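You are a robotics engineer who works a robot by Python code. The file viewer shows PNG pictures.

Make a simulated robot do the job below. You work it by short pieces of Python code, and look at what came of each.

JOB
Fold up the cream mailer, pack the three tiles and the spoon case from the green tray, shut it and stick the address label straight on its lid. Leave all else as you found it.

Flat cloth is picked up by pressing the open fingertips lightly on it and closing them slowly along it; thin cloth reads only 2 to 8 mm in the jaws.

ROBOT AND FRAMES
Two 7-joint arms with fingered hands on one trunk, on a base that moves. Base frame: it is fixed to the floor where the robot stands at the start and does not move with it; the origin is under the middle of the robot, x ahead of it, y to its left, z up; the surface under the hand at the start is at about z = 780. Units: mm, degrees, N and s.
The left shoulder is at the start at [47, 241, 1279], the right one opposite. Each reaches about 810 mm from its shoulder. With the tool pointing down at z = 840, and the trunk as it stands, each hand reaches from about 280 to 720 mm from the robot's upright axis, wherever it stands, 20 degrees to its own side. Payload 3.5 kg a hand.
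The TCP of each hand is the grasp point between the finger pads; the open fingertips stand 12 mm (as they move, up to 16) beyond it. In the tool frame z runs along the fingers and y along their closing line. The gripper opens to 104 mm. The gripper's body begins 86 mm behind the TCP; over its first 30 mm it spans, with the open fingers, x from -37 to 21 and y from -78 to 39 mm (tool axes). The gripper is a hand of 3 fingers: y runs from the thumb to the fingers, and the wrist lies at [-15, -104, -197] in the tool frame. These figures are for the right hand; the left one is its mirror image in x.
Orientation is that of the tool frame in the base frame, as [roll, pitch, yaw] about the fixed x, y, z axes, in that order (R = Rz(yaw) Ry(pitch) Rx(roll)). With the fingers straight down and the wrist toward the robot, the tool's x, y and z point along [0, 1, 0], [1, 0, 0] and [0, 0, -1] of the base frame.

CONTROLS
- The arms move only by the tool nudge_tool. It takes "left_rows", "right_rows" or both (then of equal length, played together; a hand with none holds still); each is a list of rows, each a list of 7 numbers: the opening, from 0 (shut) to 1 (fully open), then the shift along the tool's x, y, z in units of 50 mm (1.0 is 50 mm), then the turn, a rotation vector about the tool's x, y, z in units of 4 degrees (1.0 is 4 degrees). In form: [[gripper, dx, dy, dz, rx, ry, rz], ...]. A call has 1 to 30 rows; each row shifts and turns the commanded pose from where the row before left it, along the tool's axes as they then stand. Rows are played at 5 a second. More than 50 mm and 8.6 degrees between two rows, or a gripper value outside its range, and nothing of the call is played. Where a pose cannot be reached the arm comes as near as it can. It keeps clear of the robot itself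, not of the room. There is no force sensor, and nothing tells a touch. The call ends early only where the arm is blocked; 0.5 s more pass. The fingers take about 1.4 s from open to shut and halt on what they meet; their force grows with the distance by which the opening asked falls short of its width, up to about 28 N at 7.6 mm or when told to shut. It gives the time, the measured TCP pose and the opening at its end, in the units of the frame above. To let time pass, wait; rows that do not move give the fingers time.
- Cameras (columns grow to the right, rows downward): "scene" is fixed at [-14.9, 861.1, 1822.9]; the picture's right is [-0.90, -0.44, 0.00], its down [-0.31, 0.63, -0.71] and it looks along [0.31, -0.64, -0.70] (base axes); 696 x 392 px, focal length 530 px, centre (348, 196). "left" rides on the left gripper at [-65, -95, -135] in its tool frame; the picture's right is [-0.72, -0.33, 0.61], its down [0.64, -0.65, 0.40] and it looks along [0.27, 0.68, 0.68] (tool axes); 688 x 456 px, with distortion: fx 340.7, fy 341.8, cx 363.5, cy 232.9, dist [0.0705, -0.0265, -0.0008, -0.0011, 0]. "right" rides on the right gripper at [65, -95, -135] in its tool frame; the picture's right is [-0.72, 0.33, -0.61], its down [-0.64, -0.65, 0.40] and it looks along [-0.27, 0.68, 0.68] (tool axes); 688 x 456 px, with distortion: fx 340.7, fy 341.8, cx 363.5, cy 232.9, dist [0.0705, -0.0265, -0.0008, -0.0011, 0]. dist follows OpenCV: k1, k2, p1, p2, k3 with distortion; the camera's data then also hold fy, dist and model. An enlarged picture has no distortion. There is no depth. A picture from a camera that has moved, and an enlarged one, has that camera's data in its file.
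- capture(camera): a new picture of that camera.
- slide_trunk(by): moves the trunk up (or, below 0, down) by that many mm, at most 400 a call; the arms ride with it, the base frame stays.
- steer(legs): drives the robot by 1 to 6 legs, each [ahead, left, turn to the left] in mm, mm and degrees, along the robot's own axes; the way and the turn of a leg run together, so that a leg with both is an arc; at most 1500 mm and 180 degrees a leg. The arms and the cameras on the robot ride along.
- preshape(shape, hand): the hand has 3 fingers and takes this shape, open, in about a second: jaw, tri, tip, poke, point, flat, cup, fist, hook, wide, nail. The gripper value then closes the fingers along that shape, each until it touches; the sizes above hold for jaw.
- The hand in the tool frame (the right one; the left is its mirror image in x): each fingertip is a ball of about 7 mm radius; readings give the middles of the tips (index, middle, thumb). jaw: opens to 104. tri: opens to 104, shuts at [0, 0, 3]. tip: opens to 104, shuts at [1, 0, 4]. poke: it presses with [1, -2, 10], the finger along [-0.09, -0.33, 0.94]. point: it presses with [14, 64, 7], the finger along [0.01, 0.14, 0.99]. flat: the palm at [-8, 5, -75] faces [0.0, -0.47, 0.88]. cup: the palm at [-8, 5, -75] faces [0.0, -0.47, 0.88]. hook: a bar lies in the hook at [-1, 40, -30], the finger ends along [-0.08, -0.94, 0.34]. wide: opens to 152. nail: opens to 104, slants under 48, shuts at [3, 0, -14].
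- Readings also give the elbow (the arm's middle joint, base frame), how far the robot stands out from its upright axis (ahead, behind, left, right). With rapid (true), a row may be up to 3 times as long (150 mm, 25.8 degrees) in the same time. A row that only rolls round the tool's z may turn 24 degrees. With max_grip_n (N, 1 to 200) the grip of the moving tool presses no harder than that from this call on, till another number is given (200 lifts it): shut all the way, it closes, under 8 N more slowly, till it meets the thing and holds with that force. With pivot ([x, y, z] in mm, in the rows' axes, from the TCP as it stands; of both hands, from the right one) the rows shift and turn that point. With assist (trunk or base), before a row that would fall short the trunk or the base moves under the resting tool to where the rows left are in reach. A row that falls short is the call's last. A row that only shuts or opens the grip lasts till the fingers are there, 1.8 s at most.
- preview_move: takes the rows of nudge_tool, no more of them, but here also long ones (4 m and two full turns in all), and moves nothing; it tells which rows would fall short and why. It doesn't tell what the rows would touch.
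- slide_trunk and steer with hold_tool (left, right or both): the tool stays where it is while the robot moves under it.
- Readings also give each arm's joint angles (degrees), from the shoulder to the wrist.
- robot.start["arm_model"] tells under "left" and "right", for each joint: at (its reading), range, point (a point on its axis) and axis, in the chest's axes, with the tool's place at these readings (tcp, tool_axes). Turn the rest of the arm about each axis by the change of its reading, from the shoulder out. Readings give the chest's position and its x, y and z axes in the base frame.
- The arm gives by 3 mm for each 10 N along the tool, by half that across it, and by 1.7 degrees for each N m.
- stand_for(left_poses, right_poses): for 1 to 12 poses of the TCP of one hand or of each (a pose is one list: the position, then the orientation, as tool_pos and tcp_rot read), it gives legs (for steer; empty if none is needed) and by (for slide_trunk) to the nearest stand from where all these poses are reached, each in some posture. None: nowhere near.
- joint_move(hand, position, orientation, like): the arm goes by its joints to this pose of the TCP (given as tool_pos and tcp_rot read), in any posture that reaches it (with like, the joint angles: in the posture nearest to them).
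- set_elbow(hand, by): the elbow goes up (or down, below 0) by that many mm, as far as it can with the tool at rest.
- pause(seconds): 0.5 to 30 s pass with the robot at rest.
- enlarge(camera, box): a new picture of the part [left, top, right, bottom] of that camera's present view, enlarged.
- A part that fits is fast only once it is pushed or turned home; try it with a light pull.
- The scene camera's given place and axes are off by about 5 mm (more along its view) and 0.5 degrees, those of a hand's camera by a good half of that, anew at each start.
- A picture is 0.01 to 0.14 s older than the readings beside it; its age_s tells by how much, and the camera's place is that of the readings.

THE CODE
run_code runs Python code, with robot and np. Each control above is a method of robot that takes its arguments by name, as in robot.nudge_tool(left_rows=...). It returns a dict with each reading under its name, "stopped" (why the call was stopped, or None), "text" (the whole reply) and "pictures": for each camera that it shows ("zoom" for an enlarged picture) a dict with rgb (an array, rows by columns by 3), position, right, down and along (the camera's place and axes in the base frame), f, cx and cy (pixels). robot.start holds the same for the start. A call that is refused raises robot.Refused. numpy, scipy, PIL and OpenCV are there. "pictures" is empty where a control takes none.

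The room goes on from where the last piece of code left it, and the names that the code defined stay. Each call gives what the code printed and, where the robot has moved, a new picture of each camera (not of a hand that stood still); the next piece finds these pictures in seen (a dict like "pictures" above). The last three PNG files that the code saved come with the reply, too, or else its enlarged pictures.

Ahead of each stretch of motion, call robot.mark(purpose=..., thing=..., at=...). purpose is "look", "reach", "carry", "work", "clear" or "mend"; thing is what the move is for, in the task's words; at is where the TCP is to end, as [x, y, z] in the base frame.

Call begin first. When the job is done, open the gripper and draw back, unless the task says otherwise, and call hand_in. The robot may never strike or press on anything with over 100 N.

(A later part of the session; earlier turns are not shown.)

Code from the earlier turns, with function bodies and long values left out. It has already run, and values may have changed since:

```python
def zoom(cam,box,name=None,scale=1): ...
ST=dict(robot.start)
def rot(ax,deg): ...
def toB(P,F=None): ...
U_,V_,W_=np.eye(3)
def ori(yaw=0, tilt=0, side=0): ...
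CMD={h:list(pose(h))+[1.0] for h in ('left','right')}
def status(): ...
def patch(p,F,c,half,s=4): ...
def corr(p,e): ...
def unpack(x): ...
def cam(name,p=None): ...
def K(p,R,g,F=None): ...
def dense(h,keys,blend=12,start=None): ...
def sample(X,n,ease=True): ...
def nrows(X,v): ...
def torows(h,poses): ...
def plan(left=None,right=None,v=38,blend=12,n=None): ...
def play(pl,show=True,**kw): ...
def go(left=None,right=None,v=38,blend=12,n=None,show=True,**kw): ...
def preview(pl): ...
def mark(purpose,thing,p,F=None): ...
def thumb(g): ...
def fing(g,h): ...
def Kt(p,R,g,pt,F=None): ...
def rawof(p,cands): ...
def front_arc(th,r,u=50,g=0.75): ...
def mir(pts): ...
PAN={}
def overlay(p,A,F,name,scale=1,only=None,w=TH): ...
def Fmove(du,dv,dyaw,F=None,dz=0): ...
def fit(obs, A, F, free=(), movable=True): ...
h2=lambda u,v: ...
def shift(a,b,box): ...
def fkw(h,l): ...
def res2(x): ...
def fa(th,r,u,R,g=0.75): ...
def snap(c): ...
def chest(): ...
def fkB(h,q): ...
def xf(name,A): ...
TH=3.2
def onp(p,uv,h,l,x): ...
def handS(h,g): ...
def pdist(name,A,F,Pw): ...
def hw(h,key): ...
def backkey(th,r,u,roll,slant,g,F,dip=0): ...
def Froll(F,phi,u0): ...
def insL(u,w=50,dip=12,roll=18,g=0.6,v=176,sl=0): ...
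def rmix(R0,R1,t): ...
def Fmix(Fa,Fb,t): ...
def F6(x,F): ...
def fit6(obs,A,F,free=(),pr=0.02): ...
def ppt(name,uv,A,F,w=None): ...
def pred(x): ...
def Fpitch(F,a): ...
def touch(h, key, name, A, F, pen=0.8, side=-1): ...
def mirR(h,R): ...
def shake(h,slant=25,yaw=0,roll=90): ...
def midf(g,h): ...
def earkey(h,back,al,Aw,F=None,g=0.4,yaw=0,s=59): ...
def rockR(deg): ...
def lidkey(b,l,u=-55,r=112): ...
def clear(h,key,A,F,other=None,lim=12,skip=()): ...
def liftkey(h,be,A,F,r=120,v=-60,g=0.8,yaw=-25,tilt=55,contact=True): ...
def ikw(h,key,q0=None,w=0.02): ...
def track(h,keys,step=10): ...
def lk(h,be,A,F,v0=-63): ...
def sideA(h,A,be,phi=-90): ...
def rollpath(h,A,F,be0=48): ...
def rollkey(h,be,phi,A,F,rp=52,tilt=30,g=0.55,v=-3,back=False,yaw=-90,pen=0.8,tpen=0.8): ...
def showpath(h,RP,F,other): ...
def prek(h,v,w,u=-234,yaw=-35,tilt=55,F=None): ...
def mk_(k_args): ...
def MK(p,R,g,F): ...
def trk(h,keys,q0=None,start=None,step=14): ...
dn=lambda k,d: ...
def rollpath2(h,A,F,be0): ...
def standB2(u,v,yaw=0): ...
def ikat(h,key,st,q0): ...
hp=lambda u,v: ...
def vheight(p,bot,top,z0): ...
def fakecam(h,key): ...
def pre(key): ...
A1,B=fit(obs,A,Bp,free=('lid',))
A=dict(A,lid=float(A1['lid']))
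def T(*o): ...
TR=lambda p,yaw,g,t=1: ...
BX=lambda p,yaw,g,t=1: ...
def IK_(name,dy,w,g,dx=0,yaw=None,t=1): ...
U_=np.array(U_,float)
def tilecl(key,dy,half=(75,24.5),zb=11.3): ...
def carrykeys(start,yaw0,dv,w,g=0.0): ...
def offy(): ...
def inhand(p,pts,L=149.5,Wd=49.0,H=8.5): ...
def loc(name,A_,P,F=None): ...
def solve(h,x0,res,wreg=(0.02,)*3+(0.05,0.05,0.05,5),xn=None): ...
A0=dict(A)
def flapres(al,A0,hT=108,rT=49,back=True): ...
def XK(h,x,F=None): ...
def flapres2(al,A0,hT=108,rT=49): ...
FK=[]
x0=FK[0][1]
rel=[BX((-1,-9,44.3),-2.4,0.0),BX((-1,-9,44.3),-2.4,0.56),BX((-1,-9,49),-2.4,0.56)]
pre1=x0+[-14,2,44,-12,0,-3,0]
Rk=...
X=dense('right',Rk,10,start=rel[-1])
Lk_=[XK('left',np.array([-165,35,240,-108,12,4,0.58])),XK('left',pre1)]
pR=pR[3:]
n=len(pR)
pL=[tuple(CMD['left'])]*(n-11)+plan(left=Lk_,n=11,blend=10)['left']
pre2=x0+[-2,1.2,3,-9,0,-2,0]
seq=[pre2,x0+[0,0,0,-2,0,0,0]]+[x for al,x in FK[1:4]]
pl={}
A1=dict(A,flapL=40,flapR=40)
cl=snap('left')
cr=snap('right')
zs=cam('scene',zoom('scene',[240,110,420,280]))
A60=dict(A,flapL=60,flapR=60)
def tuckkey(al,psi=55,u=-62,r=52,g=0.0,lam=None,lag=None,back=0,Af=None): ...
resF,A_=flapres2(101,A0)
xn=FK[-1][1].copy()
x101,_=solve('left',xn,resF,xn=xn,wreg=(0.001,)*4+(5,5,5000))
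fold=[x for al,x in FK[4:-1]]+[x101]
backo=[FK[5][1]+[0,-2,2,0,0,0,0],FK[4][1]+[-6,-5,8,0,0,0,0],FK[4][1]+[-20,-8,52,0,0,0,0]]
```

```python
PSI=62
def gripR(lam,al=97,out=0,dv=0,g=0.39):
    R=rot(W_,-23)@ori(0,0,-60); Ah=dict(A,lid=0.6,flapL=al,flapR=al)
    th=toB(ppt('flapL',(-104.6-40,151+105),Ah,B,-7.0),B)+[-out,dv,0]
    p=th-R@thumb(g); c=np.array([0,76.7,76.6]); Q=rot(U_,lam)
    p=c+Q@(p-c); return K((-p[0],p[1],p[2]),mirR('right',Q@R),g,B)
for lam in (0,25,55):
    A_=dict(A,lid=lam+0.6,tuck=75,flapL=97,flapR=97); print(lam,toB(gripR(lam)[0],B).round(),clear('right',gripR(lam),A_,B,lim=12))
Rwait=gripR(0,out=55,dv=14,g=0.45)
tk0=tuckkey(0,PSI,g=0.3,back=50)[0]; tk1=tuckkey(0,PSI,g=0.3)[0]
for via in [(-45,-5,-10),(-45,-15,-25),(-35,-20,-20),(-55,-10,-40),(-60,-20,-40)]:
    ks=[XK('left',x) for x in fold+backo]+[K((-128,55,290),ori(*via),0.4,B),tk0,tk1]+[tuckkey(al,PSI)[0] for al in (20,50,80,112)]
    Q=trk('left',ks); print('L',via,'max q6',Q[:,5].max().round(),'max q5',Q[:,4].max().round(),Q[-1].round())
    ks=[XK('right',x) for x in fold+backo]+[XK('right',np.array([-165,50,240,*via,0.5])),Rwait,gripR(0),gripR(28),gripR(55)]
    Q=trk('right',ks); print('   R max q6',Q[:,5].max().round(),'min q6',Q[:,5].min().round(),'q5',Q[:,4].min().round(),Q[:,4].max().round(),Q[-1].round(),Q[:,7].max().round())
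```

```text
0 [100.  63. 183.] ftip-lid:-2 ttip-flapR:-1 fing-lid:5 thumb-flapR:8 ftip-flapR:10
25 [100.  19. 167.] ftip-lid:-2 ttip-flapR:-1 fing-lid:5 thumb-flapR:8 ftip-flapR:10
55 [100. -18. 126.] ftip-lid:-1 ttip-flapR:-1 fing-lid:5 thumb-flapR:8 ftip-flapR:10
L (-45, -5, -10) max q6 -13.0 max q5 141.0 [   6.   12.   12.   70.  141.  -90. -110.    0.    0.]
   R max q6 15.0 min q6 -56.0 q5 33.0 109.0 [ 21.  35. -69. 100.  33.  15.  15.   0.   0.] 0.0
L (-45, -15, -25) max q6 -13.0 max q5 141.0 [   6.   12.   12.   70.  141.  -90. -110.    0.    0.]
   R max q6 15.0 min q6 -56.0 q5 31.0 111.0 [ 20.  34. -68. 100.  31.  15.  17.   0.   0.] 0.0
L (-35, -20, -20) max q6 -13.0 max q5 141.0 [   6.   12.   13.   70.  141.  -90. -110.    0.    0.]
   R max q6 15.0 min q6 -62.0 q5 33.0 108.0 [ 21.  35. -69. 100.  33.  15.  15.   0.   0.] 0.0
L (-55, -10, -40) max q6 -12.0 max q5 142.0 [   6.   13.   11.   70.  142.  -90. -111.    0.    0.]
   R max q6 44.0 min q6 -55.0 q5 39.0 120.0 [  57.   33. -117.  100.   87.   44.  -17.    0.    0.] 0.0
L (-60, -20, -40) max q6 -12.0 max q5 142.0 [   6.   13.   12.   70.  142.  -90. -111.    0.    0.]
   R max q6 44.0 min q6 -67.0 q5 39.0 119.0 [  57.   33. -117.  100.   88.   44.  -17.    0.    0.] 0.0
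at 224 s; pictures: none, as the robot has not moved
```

```python
import linecache, inspect
status()
print(A)
print('fold',np.round(fold,1))
print('backo',np.round(backo,1))
keys=sorted([k for k in linecache.cache if k.startswith('code')], key=lambda s:int(''.join(c for c in s if c.isdigit()) or 0))
print(keys[-8:])
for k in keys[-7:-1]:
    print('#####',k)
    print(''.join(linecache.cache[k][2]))
```

```text
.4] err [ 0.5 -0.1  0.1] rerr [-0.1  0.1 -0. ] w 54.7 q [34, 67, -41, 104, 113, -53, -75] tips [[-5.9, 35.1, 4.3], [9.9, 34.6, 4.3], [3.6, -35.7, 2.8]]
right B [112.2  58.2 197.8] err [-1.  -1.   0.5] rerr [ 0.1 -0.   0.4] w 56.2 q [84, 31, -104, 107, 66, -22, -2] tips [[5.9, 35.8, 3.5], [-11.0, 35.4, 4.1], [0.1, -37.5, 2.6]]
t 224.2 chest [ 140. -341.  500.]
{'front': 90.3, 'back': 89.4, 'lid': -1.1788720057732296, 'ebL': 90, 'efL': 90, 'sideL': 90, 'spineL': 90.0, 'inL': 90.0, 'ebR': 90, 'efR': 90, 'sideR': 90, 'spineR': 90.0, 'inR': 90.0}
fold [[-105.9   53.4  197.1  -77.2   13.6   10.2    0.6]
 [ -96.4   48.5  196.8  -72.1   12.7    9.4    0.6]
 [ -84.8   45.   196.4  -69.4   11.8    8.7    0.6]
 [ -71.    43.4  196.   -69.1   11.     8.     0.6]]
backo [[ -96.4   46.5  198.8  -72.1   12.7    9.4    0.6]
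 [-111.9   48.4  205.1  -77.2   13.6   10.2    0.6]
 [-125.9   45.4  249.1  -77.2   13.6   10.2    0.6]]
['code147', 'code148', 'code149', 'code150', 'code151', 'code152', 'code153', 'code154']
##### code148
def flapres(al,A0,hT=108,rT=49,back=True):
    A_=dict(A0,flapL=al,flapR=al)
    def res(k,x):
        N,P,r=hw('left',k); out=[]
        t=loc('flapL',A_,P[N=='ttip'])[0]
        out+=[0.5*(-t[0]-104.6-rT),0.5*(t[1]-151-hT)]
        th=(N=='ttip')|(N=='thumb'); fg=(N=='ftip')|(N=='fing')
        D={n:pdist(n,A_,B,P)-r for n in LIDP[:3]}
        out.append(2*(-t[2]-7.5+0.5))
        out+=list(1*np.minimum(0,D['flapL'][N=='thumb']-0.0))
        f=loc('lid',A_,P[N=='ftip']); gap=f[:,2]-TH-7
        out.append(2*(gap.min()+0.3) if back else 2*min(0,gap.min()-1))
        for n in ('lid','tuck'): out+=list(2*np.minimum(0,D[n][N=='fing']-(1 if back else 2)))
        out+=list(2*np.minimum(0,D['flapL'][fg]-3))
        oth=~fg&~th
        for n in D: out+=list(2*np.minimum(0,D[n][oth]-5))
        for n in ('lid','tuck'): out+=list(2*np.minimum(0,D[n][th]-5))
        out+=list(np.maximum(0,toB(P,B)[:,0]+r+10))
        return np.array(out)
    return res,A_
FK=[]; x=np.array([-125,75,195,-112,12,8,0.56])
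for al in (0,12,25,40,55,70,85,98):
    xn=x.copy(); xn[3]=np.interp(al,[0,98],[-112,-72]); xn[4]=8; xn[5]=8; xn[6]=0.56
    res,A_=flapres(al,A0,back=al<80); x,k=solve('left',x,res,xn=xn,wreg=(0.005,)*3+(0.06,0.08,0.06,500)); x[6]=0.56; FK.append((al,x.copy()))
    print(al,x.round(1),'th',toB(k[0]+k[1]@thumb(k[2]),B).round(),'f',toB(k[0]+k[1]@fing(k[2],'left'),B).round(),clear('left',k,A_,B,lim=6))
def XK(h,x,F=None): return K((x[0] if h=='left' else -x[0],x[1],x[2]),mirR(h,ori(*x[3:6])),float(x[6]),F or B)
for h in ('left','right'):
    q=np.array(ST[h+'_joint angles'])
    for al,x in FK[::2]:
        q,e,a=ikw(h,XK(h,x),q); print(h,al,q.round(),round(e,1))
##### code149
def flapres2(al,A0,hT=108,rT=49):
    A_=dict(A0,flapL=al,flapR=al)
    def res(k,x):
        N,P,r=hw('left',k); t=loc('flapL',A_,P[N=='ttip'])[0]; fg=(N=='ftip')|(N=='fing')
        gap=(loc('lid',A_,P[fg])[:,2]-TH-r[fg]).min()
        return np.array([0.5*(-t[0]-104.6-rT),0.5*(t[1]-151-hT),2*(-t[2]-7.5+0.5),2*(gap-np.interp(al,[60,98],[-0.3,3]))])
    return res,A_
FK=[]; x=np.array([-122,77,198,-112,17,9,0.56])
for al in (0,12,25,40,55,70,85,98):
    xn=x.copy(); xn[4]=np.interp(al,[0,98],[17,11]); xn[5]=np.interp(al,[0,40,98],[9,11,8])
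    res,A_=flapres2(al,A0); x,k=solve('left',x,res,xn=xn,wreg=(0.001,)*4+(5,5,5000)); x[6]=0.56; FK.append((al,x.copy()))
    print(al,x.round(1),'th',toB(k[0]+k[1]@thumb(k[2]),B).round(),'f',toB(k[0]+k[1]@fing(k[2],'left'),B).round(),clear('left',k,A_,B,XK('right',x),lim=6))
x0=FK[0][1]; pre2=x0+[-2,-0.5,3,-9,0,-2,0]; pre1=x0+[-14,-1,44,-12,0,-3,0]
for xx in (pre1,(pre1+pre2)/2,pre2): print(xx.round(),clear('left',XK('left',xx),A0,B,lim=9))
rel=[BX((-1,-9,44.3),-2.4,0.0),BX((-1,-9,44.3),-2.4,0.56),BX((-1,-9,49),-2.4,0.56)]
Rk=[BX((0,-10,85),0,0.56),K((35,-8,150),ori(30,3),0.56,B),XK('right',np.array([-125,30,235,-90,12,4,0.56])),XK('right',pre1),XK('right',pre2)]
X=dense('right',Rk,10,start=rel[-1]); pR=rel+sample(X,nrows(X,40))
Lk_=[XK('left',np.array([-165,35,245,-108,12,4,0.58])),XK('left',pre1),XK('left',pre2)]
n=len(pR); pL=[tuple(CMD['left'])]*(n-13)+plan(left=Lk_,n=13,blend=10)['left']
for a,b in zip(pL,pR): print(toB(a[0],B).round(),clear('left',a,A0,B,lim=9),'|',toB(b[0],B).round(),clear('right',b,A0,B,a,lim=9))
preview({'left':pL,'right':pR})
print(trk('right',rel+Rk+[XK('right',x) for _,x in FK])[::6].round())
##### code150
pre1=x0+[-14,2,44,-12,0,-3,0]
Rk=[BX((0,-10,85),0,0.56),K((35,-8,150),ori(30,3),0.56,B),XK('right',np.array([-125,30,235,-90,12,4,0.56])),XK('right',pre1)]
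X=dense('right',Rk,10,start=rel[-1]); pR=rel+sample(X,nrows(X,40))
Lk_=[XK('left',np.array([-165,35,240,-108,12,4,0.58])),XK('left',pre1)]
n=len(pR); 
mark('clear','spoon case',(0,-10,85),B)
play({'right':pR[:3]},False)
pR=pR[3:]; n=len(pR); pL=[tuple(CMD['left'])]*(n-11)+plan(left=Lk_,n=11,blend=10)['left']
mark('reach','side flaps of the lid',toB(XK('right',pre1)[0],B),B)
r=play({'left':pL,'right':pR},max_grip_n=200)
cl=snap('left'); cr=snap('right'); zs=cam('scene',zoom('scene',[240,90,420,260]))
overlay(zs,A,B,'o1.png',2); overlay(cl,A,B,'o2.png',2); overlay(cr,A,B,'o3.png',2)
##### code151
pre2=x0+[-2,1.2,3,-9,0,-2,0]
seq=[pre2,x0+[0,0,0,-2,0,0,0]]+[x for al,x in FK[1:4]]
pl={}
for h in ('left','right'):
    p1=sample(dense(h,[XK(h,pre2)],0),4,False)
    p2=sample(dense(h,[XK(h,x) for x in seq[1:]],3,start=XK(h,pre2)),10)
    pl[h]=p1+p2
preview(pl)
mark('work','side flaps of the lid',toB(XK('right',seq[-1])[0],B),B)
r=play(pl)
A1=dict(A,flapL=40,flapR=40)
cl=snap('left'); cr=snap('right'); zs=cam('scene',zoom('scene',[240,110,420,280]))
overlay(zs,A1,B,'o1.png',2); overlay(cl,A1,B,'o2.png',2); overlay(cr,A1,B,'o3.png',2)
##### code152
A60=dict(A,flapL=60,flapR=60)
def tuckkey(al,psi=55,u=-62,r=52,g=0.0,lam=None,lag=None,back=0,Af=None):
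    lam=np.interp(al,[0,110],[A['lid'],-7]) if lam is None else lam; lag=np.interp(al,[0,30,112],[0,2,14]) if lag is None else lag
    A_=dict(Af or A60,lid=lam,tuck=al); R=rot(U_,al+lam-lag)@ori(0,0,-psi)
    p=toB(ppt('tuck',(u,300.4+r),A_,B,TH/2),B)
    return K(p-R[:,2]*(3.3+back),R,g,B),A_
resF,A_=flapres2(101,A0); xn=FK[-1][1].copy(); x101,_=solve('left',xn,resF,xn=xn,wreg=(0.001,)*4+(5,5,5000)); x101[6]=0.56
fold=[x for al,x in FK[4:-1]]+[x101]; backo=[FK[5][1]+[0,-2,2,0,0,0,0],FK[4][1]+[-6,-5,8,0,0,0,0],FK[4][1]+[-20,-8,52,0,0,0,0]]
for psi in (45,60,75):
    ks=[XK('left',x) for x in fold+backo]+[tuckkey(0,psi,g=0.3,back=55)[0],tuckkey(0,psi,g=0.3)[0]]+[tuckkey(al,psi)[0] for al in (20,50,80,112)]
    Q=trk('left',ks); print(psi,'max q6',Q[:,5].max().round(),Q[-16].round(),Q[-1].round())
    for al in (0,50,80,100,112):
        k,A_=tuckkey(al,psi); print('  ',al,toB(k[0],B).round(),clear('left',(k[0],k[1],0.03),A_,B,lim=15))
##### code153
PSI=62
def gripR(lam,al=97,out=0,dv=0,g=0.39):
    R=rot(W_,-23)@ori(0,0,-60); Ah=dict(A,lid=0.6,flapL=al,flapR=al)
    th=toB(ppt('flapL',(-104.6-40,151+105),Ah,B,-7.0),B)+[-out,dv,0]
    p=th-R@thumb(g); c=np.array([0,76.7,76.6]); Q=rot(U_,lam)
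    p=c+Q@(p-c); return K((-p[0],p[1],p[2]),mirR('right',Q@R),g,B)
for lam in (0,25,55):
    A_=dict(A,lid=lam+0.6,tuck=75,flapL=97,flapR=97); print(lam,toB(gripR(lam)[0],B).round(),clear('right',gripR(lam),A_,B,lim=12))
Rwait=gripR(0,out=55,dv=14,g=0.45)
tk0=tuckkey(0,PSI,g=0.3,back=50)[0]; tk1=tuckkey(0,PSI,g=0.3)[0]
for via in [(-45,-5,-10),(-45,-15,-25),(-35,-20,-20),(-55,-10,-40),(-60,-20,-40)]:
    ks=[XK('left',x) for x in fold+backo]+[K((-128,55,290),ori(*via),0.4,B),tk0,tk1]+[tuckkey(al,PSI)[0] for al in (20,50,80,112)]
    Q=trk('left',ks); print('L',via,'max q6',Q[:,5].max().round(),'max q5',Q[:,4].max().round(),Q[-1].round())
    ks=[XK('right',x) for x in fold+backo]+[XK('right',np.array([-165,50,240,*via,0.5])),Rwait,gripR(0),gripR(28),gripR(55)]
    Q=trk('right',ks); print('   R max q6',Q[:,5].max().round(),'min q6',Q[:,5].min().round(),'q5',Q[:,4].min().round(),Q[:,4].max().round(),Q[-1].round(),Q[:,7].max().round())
at 224 s; pictures: none, as the robot has not moved
```

```python
A1=dict(A,flapL=37,flapR=37)
cl=snap('left'); cr=snap('right'); zs=cam('scene',zoom('scene',[220,90,440,290]))
overlay(zs,A1,B,'o1.png',2); overlay(cl,A1,B,'o2.png',2); overlay(cr,A1,B,'o3.png',2)
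print(PAN)
```

```text
{'base': (None, None, None, [(np.float64(-115.84649999999999), np.float64(-76.72949999999999)), (np.float64(115.84649999999999), np.float64(-76.72949999999999)), (np.float64(115.84649999999999), np.float64(76.72949999999999)), (np.float64(-115.84649999999999), np.float64(76.72949999999999))]), 'front': ('base', (np.float64(0.0), np.float64(-76.72949999999999)), (-1, 0), [(np.float64(-112.83749999999999), np.float64(-76.72949999999999)), (np.float64(112.83749999999999), np.float64(-76.72949999999999)), (np.float64(112.83749999999999), np.float64(-151.45299999999997)), (np.float64(10.5315), np.float64(-151.45299999999997)), (np.float64(8.024), np.float64(-144.432)), (np.float64(0.0), np.float64(-140.92149999999998)), (np.float64(-8.024), np.float64(-144.432)), (np.float64(-10.5315), np.float64(-151.45299999999997)), (np.float64(-112.83749999999999), np.float64(-151.45299999999997))]), 'back': ('base', (np.float64(0.0), np.float64(76.72949999999999)), (1, 0), [(np.float64(-112.83749999999999), np.float64(76.72949999999999)), (np.float64(112.83749999999999), np.float64(76.72949999999999)), (np.float64(112.83749999999999), np.float64(150.95149999999998)), (np.float64(-112.83749999999999), np.float64(150.95149999999998))]), 'lid': ('back', (np.float64(0.0), np.float64(150.95149999999998)), (1, 0), [(np.float64(-104.61289999999998), np.float64(150.95149999999998)), (np.float64(104.61289999999998), np.float64(150.95149999999998)), (np.float64(104.61289999999998), np.float64(300.39849999999996)), (np.float64(-104.61289999999998), np.float64(300.39849999999996))]), 'tuck': ('lid', (np.float64(0.0), np.float64(300.39849999999996)), (1, 0), [(np.float64(-99.79849999999999), np.float64(300.39849999999996)), (np.float64(99.79849999999999), np.float64(300.39849999999996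)), (np.float64(99.79849999999999), np.float64(348.04099999999994)), (np.float64(97.09039999999999), np.float64(358.07099999999997)), (np.float64(89.76849999999999), np.float64(365.79409999999996)), (np.float64(79.73849999999999), np.float64(368.40189999999996)), (np.float64(-79.73849999999999), np.float64(368.40189999999996)), (np.float64(-89.76849999999999), np.float64(365.79409999999996)), (np.float64(-97.09039999999999), np.float64(358.07099999999997)), (np.float64(-99.79849999999999), np.float64(348.04099999999994))]), 'flapR': ('lid', (np.float64(104.61289999999998), np.float64(0.0)), (0, -1), [(np.float64(104.61289999999998), np.float64(152.95749999999998)), (np.float64(114.34199999999998), np.float64(154.96349999999998)), (np.float64(125.37499999999999), np.float64(160.48)), (np.float64(141.42299999999997), np.float64(173.51899999999998)), (np.float64(156.468), np.float64(192.57599999999996)), (np.float64(169.8079), np.float64(216.64799999999997)), (np.float64(169.8079), np.float64(270.80999999999995)), (np.float64(104.61289999999998), np.float64(293.87899999999996))]), 'ebR': ('back', (np.float64(112.83749999999999), np.float64(0.0)), (0, -1), [(np.float64(112.83749999999999), np.float64(79.237)), (np.float64(180.54), np.float64(79.237)), (np.float64(184.05049999999997), np.float64(83.249)), (np.float64(184.05049999999997), np.float64(133.39899999999997)), (np.float64(158.97549999999998), np.float64(145.9365)), (np.float64(112.83749999999999), np.float64(148.94549999999998))]), 'efR': ('front', (np.float64(112.83749999999999), np.float64(0.0)), (0, -1), [(np.float64(112.83749999999999), np.float64(-79.237)), (np.float64(180.54), np.float64(-79.237)), (np.float64(184.05049999999997), np.float64(-83.249)), (np.float64(184.05049999999997), np.float64(-133.39899999999997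)), (np.float64(158.97549999999998), np.float64(-145.9365)), (np.float64(112.83749999999999), np.float64(-148.94549999999998))]), 'sideR': ('base', (np.float64(115.84649999999999), np.float64(0.0)), (0, -1), [(np.float64(115.84649999999999), np.float64(-77.5319)), (np.float64(190.57), np.float64(-77.5319)), (np.float64(190.57), np.float64(77.5319)), (np.float64(115.84649999999999), np.float64(77.5319))]), 'spineR': ('sideR', (np.float64(190.57), np.float64(0.0)), (0, -1), [(np.float64(190.57), np.float64(-73.51989999999999)), (np.float64(197.0895), np.float64(-73.51989999999999)), (np.float64(197.0895), np.float64(73.51989999999999)), (np.float64(190.57), np.float64(73.51989999999999))]), 'inR': ('spineR', (np.float64(197.0895), np.float64(0.0)), (0, -1), [(np.float64(197.0895), np.float64(-73.51989999999999)), (np.float64(269.4058), np.float64(-70.71149999999999)), (np.float64(269.4058), np.float64(-55.16499999999999)), (np.float64(272.1139), np.float64(-53.15899999999999)), (np.float64(272.1139), np.float64(-27.080999999999996)), (np.float64(269.4058), np.float64(-25.074999999999996)), (np.float64(269.4058), np.float64(25.074999999999996)), (np.float64(272.1139), np.float64(27.080999999999996)), (np.float64(272.1139), np.float64(53.15899999999999)), (np.float64(269.4058), np.float64(55.16499999999999)), (np.float64(269.4058), np.float64(70.71149999999999)), (np.float64(197.0895), np.float64(73.51989999999999))]), 'flapL': ('lid', (np.float64(-104.61289999999998), np.float64(0.0)), (0, 1), [(np.float64(-104.61289999999998), np.float64(152.95749999999998)), (np.float64(-114.34199999999998), np.float64(154.96349999999998)), (np.float64(-125.37499999999999), np.float64(160.48)), (np.float64(-141.42299999999997), np.float64(173.51899999999998)), (np.float64(-156.468), np.float64(192.57599999999996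)), (np.float64(-169.8079), np.float64(216.64799999999997)), (np.float64(-169.8079), np.float64(270.80999999999995)), (np.float64(-104.61289999999998), np.float64(293.87899999999996))]), 'ebL': ('back', (np.float64(-112.83749999999999), np.float64(0.0)), (0, 1), [(np.float64(-112.83749999999999), np.float64(79.237)), (np.float64(-180.54), np.float64(79.237)), (np.float64(-184.05049999999997), np.float64(83.249)), (np.float64(-184.05049999999997), np.float64(133.39899999999997)), (np.float64(-158.97549999999998), np.float64(145.9365)), (np.float64(-112.83749999999999), np.float64(148.94549999999998))]), 'efL': ('front', (np.float64(-112.83749999999999), np.float64(0.0)), (0, 1), [(np.float64(-112.83749999999999), np.float64(-79.237)), (np.float64(-180.54), np.float64(-79.237)), (np.float64(-184.05049999999997), np.float64(-83.249)), (np.float64(-184.05049999999997), np.float64(-133.39899999999997)), (np.float64(-158.97549999999998), np.float64(-145.9365)), (np.float64(-112.83749999999999), np.float64(-148.94549999999998))]), 'sideL': ('base', (np.float64(-115.84649999999999), np.float64(0.0)), (0, 1), [(np.float64(-115.84649999999999), np.float64(-77.5319)), (np.float64(-190.57), np.float64(-77.5319)), (np.float64(-190.57), np.float64(77.5319)), (np.float64(-115.84649999999999), np.float64(77.5319))]), 'spineL': ('sideL', (np.float64(-190.57), np.float64(0.0)), (0, 1), [(np.float64(-190.57), np.float64(-73.51989999999999)), (np.float64(-197.0895), np.float64(-73.51989999999999)), (np.float64(-197.0895), np.float64(73.51989999999999)), (np.float64(-190.57), np.float64(73.51989999999999))]), 'inL': ('spineL', (np.float64(-197.0895), np.float64(0.0)), (0, 1), [(np.float64(-197.0895), np.float64(-73.51989999999999)), (np.float64(-269.4058), np.float64(-70.71149999999999)), (np.float64(-269.4058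), np.float64(-55.16499999999999)), (np.float64(-272.1139), np.float64(-53.15899999999999)), (np.float64(-272.1139), np.float64(-27.080999999999996)), (np.float64(-269.4058), np.float64(-25.074999999999996)), (np.float64(-269.4058), np.float64(25.074999999999996)), (np.float64(-272.1139), np.float64(27.080999999999996)), (np.float64(-272.1139), np.float64(53.15899999999999)), (np.float64(-269.4058), np.float64(55.16499999999999)), (np.float64(-269.4058), np.float64(70.71149999999999)), (np.float64(-197.0895), np.float64(73.51989999999999))])}
at 224 s; pictures: o1.png, o2.png, o3.png
```

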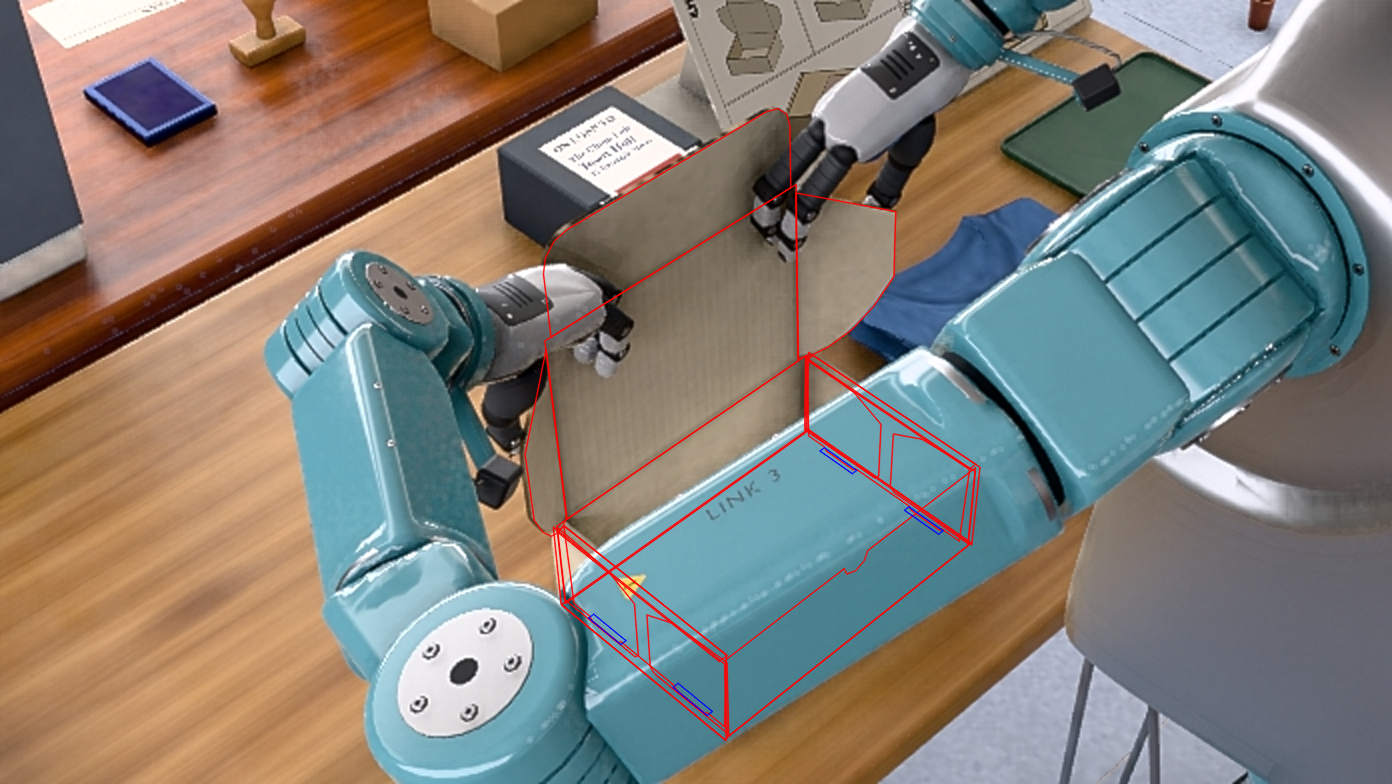

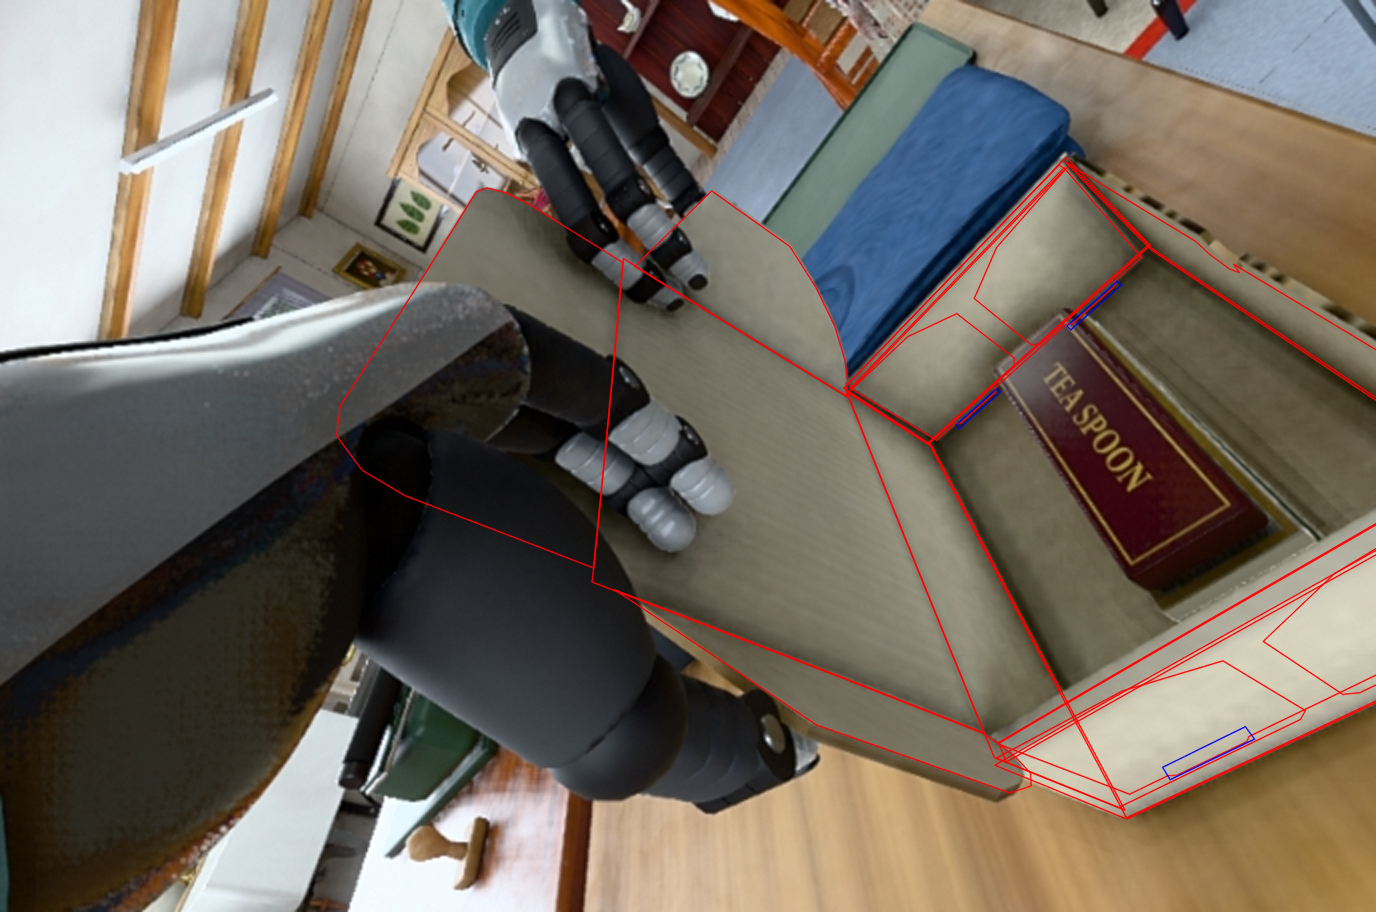

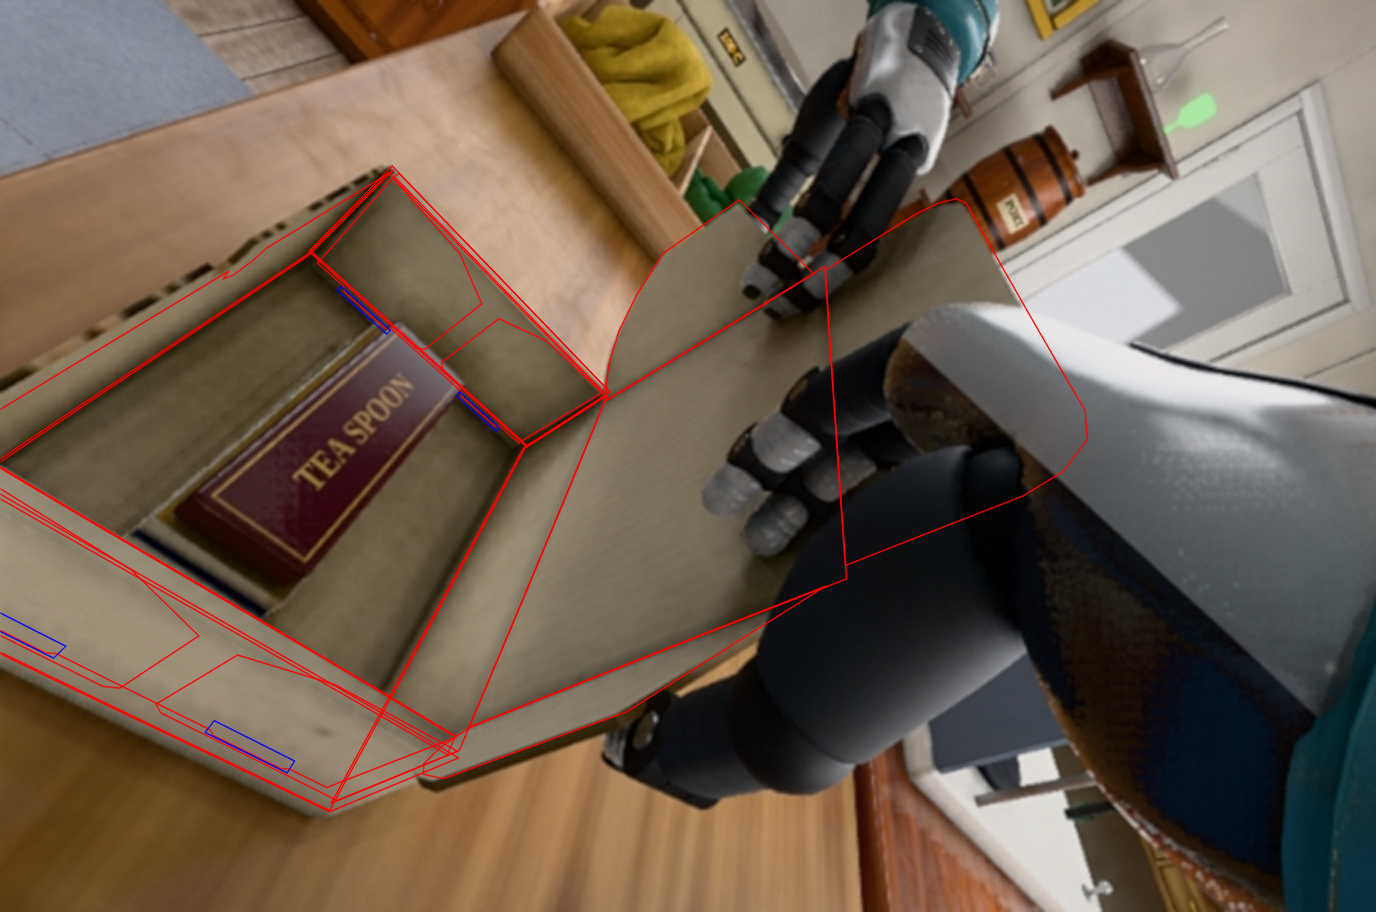

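```python
pl={h:sample(dense(h,[XK(h,x) for x in fold],3),9) for h in ('left','right')}
preview(pl)
mark('work','side flaps of the lid',toB(XK('right',fold[-1])[0],B),B)
r=play(pl)
A1=dict(A,flapL=99,flapR=99)
cl=snap('left'); cr=snap('right'); zs=cam('scene',zoom('scene',[240,110,420,280]))
overlay(zs,A1,B,'o1.png',2); overlay(cl,A1,B,'o2.png',2); overlay(cr,A1,B,'o3.png',2)
```

```text
9 every row is in reach
left fingertips at the last pose, as now bent (base frame): [[442.0, 56.0, 979.0], [458.0, 57.0, 981.0], [448.0, 127.0, 968.0]]
right fingertips at the last pose, as now bent (base frame): [[420.0, -10.0, 978.0], [432.0, -22.0, 980.0], [378.0, -69.0, 966.0]]
left B [-70.3  43.8 197.2] err [0.6 0.4 1.2] rerr [0.3 0.  0. ] w 60.2 q [35, 69, -47, 120, 85, -41, -35] tips [[-5.9, 35.6, 4.4], [11.0, 37.1, 4.6], [-1.4, -38.8, 3.1]]
right B [ 70.8  45.3 196.4] err [-0.2  1.9  0.4] rerr [0.1 0.1 0.2] w 60.5 q [72, 23, -91, 110, 40, -46, 28] tips [[5.9, 35.8, 3.5], [-11.7, 36.9, 4.6], [0.8, -38.3, 2.6]]
t 226.7 chest [ 140. -341.  500.]
at 228 s; pictures: scene, right, left, o1.png, o2.png, o3.png
```

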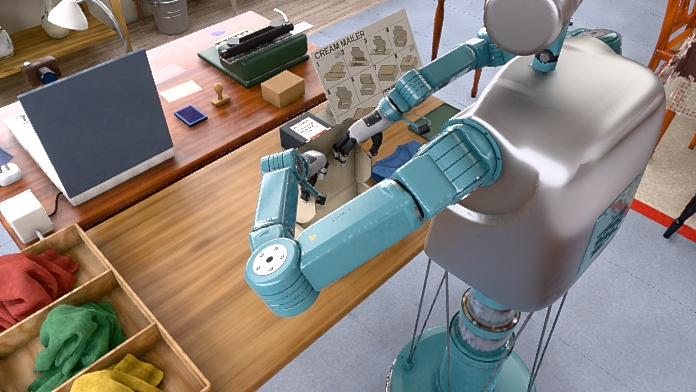

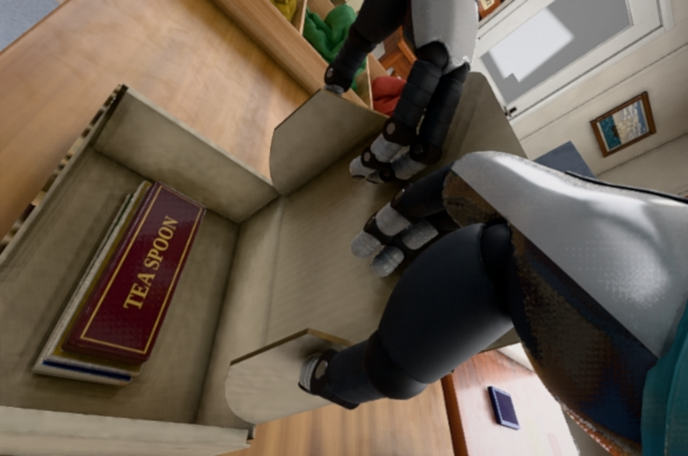

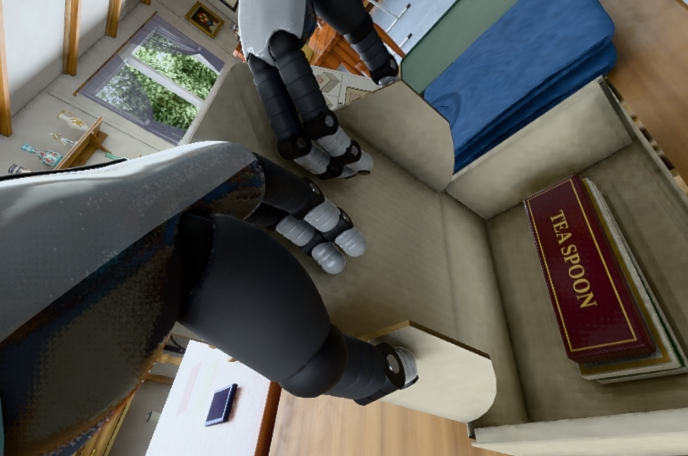

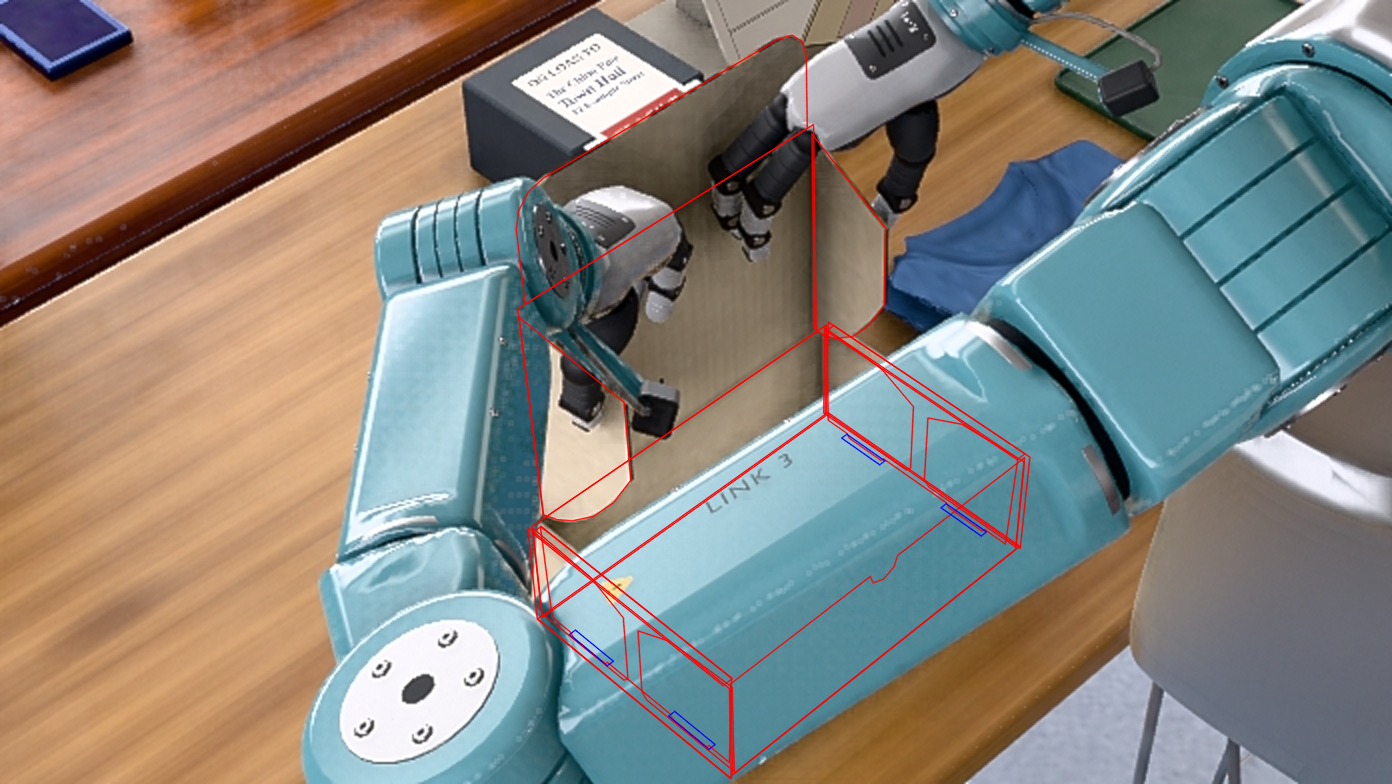

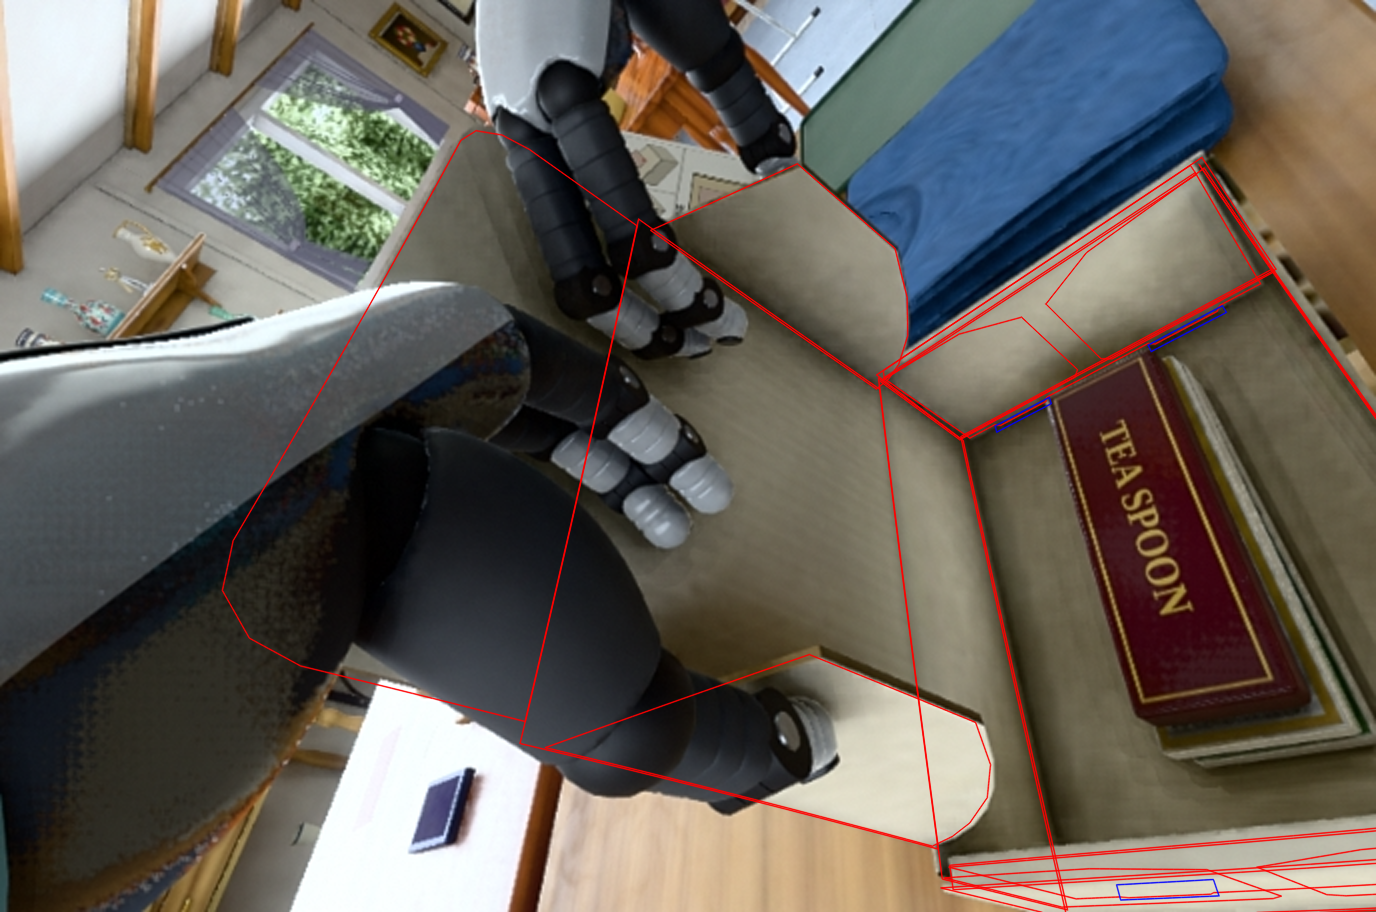

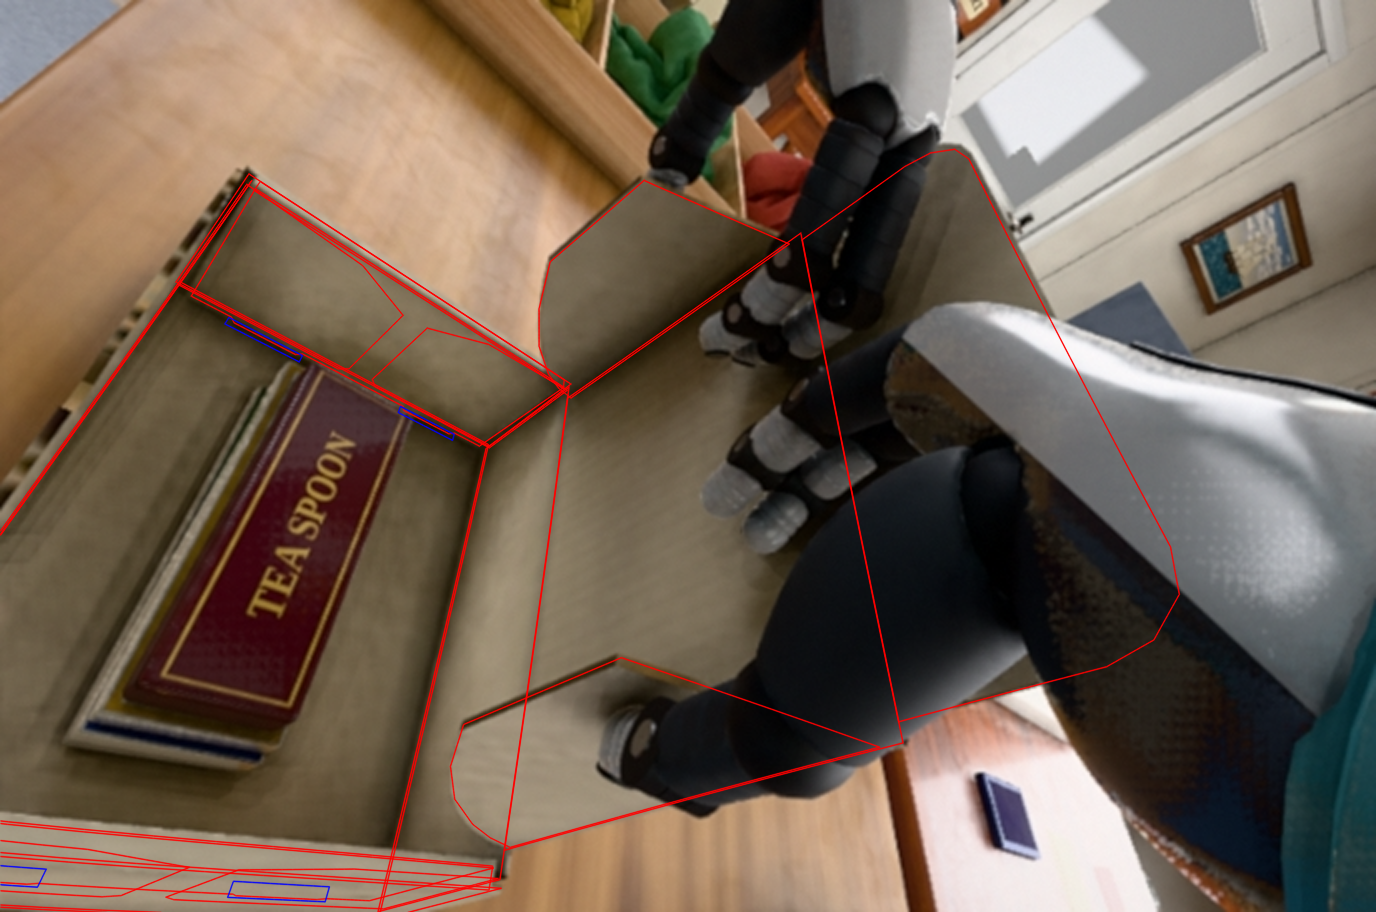

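```python
for j in robot.start['arm_model']['right']['joints'] if 'joints' in robot.start['arm_model']['right'] else []: print(j)
print({k:v for k,v in ST.items() if 'elbow' in k})
print(toB(ST['right_elbow'],B).round() if 'right_elbow' in ST else '')
Lk=[XK('left',x) for x in backo]+[K((-128,55,290),ori(-45,-5,-10),0.4,B),tk0]
print(toB(tk0[0],B).round(),toB(tk1[0],B).round(),toB(Rwait[0],B).round())
XL=dense('left',Lk,6); pL=sample(XL,nrows(XL,34))
Rk=[XK('right',x) for x in backo]+[XK('right',np.array([-165,50,240,-45,-5,-10,0.5])),Rwait]
XR=dense('right',Rk,6); pR=sample(XR,len(pL))
print(len(XL),len(XR),len(pL))
for a,b in zip(pL,pR): print(toB(a[0],B).round(),clear('left',a,A60,B,lim=6),'|',toB(b[0],B).round(),clear('right',b,A60,B,a,lim=6))
preview({'left':pL,'right':pR})
print(trk('right',Rk+[gripR(0),gripR(28),gripR(55)])[::4].round())
print(trk('left',Lk+[tk1]+[tuckkey(al,PSI)[0] for al in (20,50,80,112)])[::5].round())
```

```text
{'left_elbow': [280.3, 468.1, 1176.6], 'right_elbow': [174.5, -389.9, 1169.8]}
[473. -58. 389.]
[-109.   85.  303.] [-65.  85. 279.] [154.  80. 183.]
654 583 22
[-79.  44. 197.] fing-lid:3 fing-tuck:4 thumb-flapL:5 | [ 78.  44. 197.] fing-lid:3 fing-tuck:4 thumb-flapR:6
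[-100.   47.  200.] ttip-flapL:-6 thumb-flapL:-5 fing-lid:3 fing-tuck:4 ftip-lid:6 | [ 98.  47. 200.] ttip-flapR:-8 thumb-flapR:-7 fing-lid:3 fing-tuck:4 ftip-lid:6
[-116.   48.  218.]  | [114.  48. 211.] fing-tuck:6
[-125.   46.  247.]  | [122.  46. 238.] 
[-126.   47.  255.] fing-tuck:3 | [129.  46. 248.] 
[-127.   48.  262.] fing-tuck:-3 ftip-tuck:3 | [135.  46. 247.] fing-tuck:1
[-127.   50.  268.] fing-tuck:-8 ftip-tuck:1 | [140.  47. 246.] fing-tuck:-4
[-127.   51.  275.] fing-tuck:-7 ftip-tuck:2 | [146.  48. 244.] fing-tuck:1
[-128.   53.  281.] fing-tuck:0 ftip-tuck:5 | [151.  48. 243.] 
[-128.   55.  288.] fing-tuck:4 | [157.  49. 242.] 
[-127.   57.  291.] fing-tuck:4 ftip-tuck:6 | [163.  50. 241.] 
[-125.   60.  292.] fing-tuck:4 ftip-tuck:4 | [164.  52. 237.] 
[-123.   63.  293.] ftip-tuck:3 | [163.  55. 231.] 
[-121.   65.  294.] ftip-tuck:4 | [162.  58. 225.] 
[-120.   68.  296.] ftip-tuck:5 | [161.  61. 219.] 
[-118.   71.  297.]  | [160.  64. 213.] 
[-116.   74.  298.]  | [159.  67. 207.] 
[-114.   77.  299.]  | [157.  71. 201.] 
[-113.   79.  301.]  | [156.  74. 195.] 
[-111.   82.  302.]  | [155.  77. 189.] 
[-110.   84.  303.]  | [154.  79. 184.] 
[-109.   85.  303.]  | [154.  80. 183.] 
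22 every row is in reach
left fingertips at the last pose, as now bent (base frame): [[530.0, 97.0, 1087.0], [533.0, 104.0, 1072.0], [462.0, 123.0, 1085.0]]
right fingertips at the last pose, as now bent (base frame): [[444.0, -123.0, 966.0], [444.0, -131.0, 951.0], [368.0, -132.0, 960.0]]
[[ 73.  26. -92. 112.  40. -44.  26.   0.   0.]
 [ 79.  34. -95. 116.  51. -35.  15.   0.   0.]
 [ 83.  36. -93. 118.  57. -40.  19.   0.   0.]
 [ 83.  35. -92. 117.  59. -46.  27.   0.   0.]
 [ 84.  35. -91. 115.  63. -51.  34.   0.   0.]
 [ 85.  34. -90. 113.  68. -56.  40.   0.   0.]
 [ 80.  37. -89. 110.  71. -49.  40.   0.   0.]
 [ 75.  40. -87. 107.  76. -41.  38.   0.   0.]
 [ 69.  41. -85. 103.  84. -33.  33.   0.   0.]
 [ 61.  41. -81.  98.  95. -27.  24.   0.   0.]
 [ 51.  40. -73.  93. 108. -25.  12.   0.   0.]
 [ 55.  35. -80.  95.  98. -17.  26.   0.   0.]
 [ 50.  36. -80. 101.  75. -11.  37.   0.   0.]
 [ 38.  37. -71. 105.  57. -10.  36.   0.   0.]
 [ 30.  36. -67. 106.  47.  -4.  30.   0.   0.]
 [ 25.  36. -68. 104.  40.   5.  22.   0.   0.]
 [ 21.  35. -69. 100.  33.  15.  15.   0.   0.]]
[[  33.   70.  -46.  118.   92.  -40.  -44.    0.    0.]
 [  32.   76.  -39.  114.  112.  -46.  -63.    0.    0.]
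 [  39.   76.  -39.  116.  105.  -52.  -43.    0.    0.]
 [  46.   73.  -41.  115.   97.  -61.  -22.    0.    0.]
 [  53.   68.  -43.  113.   93.  -71.   -5.    0.    0.]
 [  50.   70.  -41.  111.   98.  -66.    0.    0.    0.]
 [  45.   73.  -39.  109.  105.  -57.    4.    0.    0.]
 [  39.   75.  -38.  109.  112.  -47.    8.    0.    0.]
 [  32.   78.  -37.  109.  121.  -36.   10.    0.    0.]
 [  25.   80.  -36.  111.  131.  -25.   11.    0.    0.]
 [  28.   75.  -44.  115.  117.  -16.   20.    0.    0.]
 [   2.   67.  -18.  117.  127.  -14.   -9.    0.    0.]
 [ -10.   49.   -2.  116.  127.  -24.  -31.    0.    0.]
 [ -11.   33.    5.  111.  130.  -38.  -52.    0.    0.]
 [  -9.   22.    9.  102.  135.  -53.  -72.    0.    0.]
 [  -5.   16.   12.   91.  138.  -68.  -89.    0.    0.]
 [   3.   13.   12.   77.  141.  -84. -104.    0.    0.]]
at 228 s; pictures: scene
```

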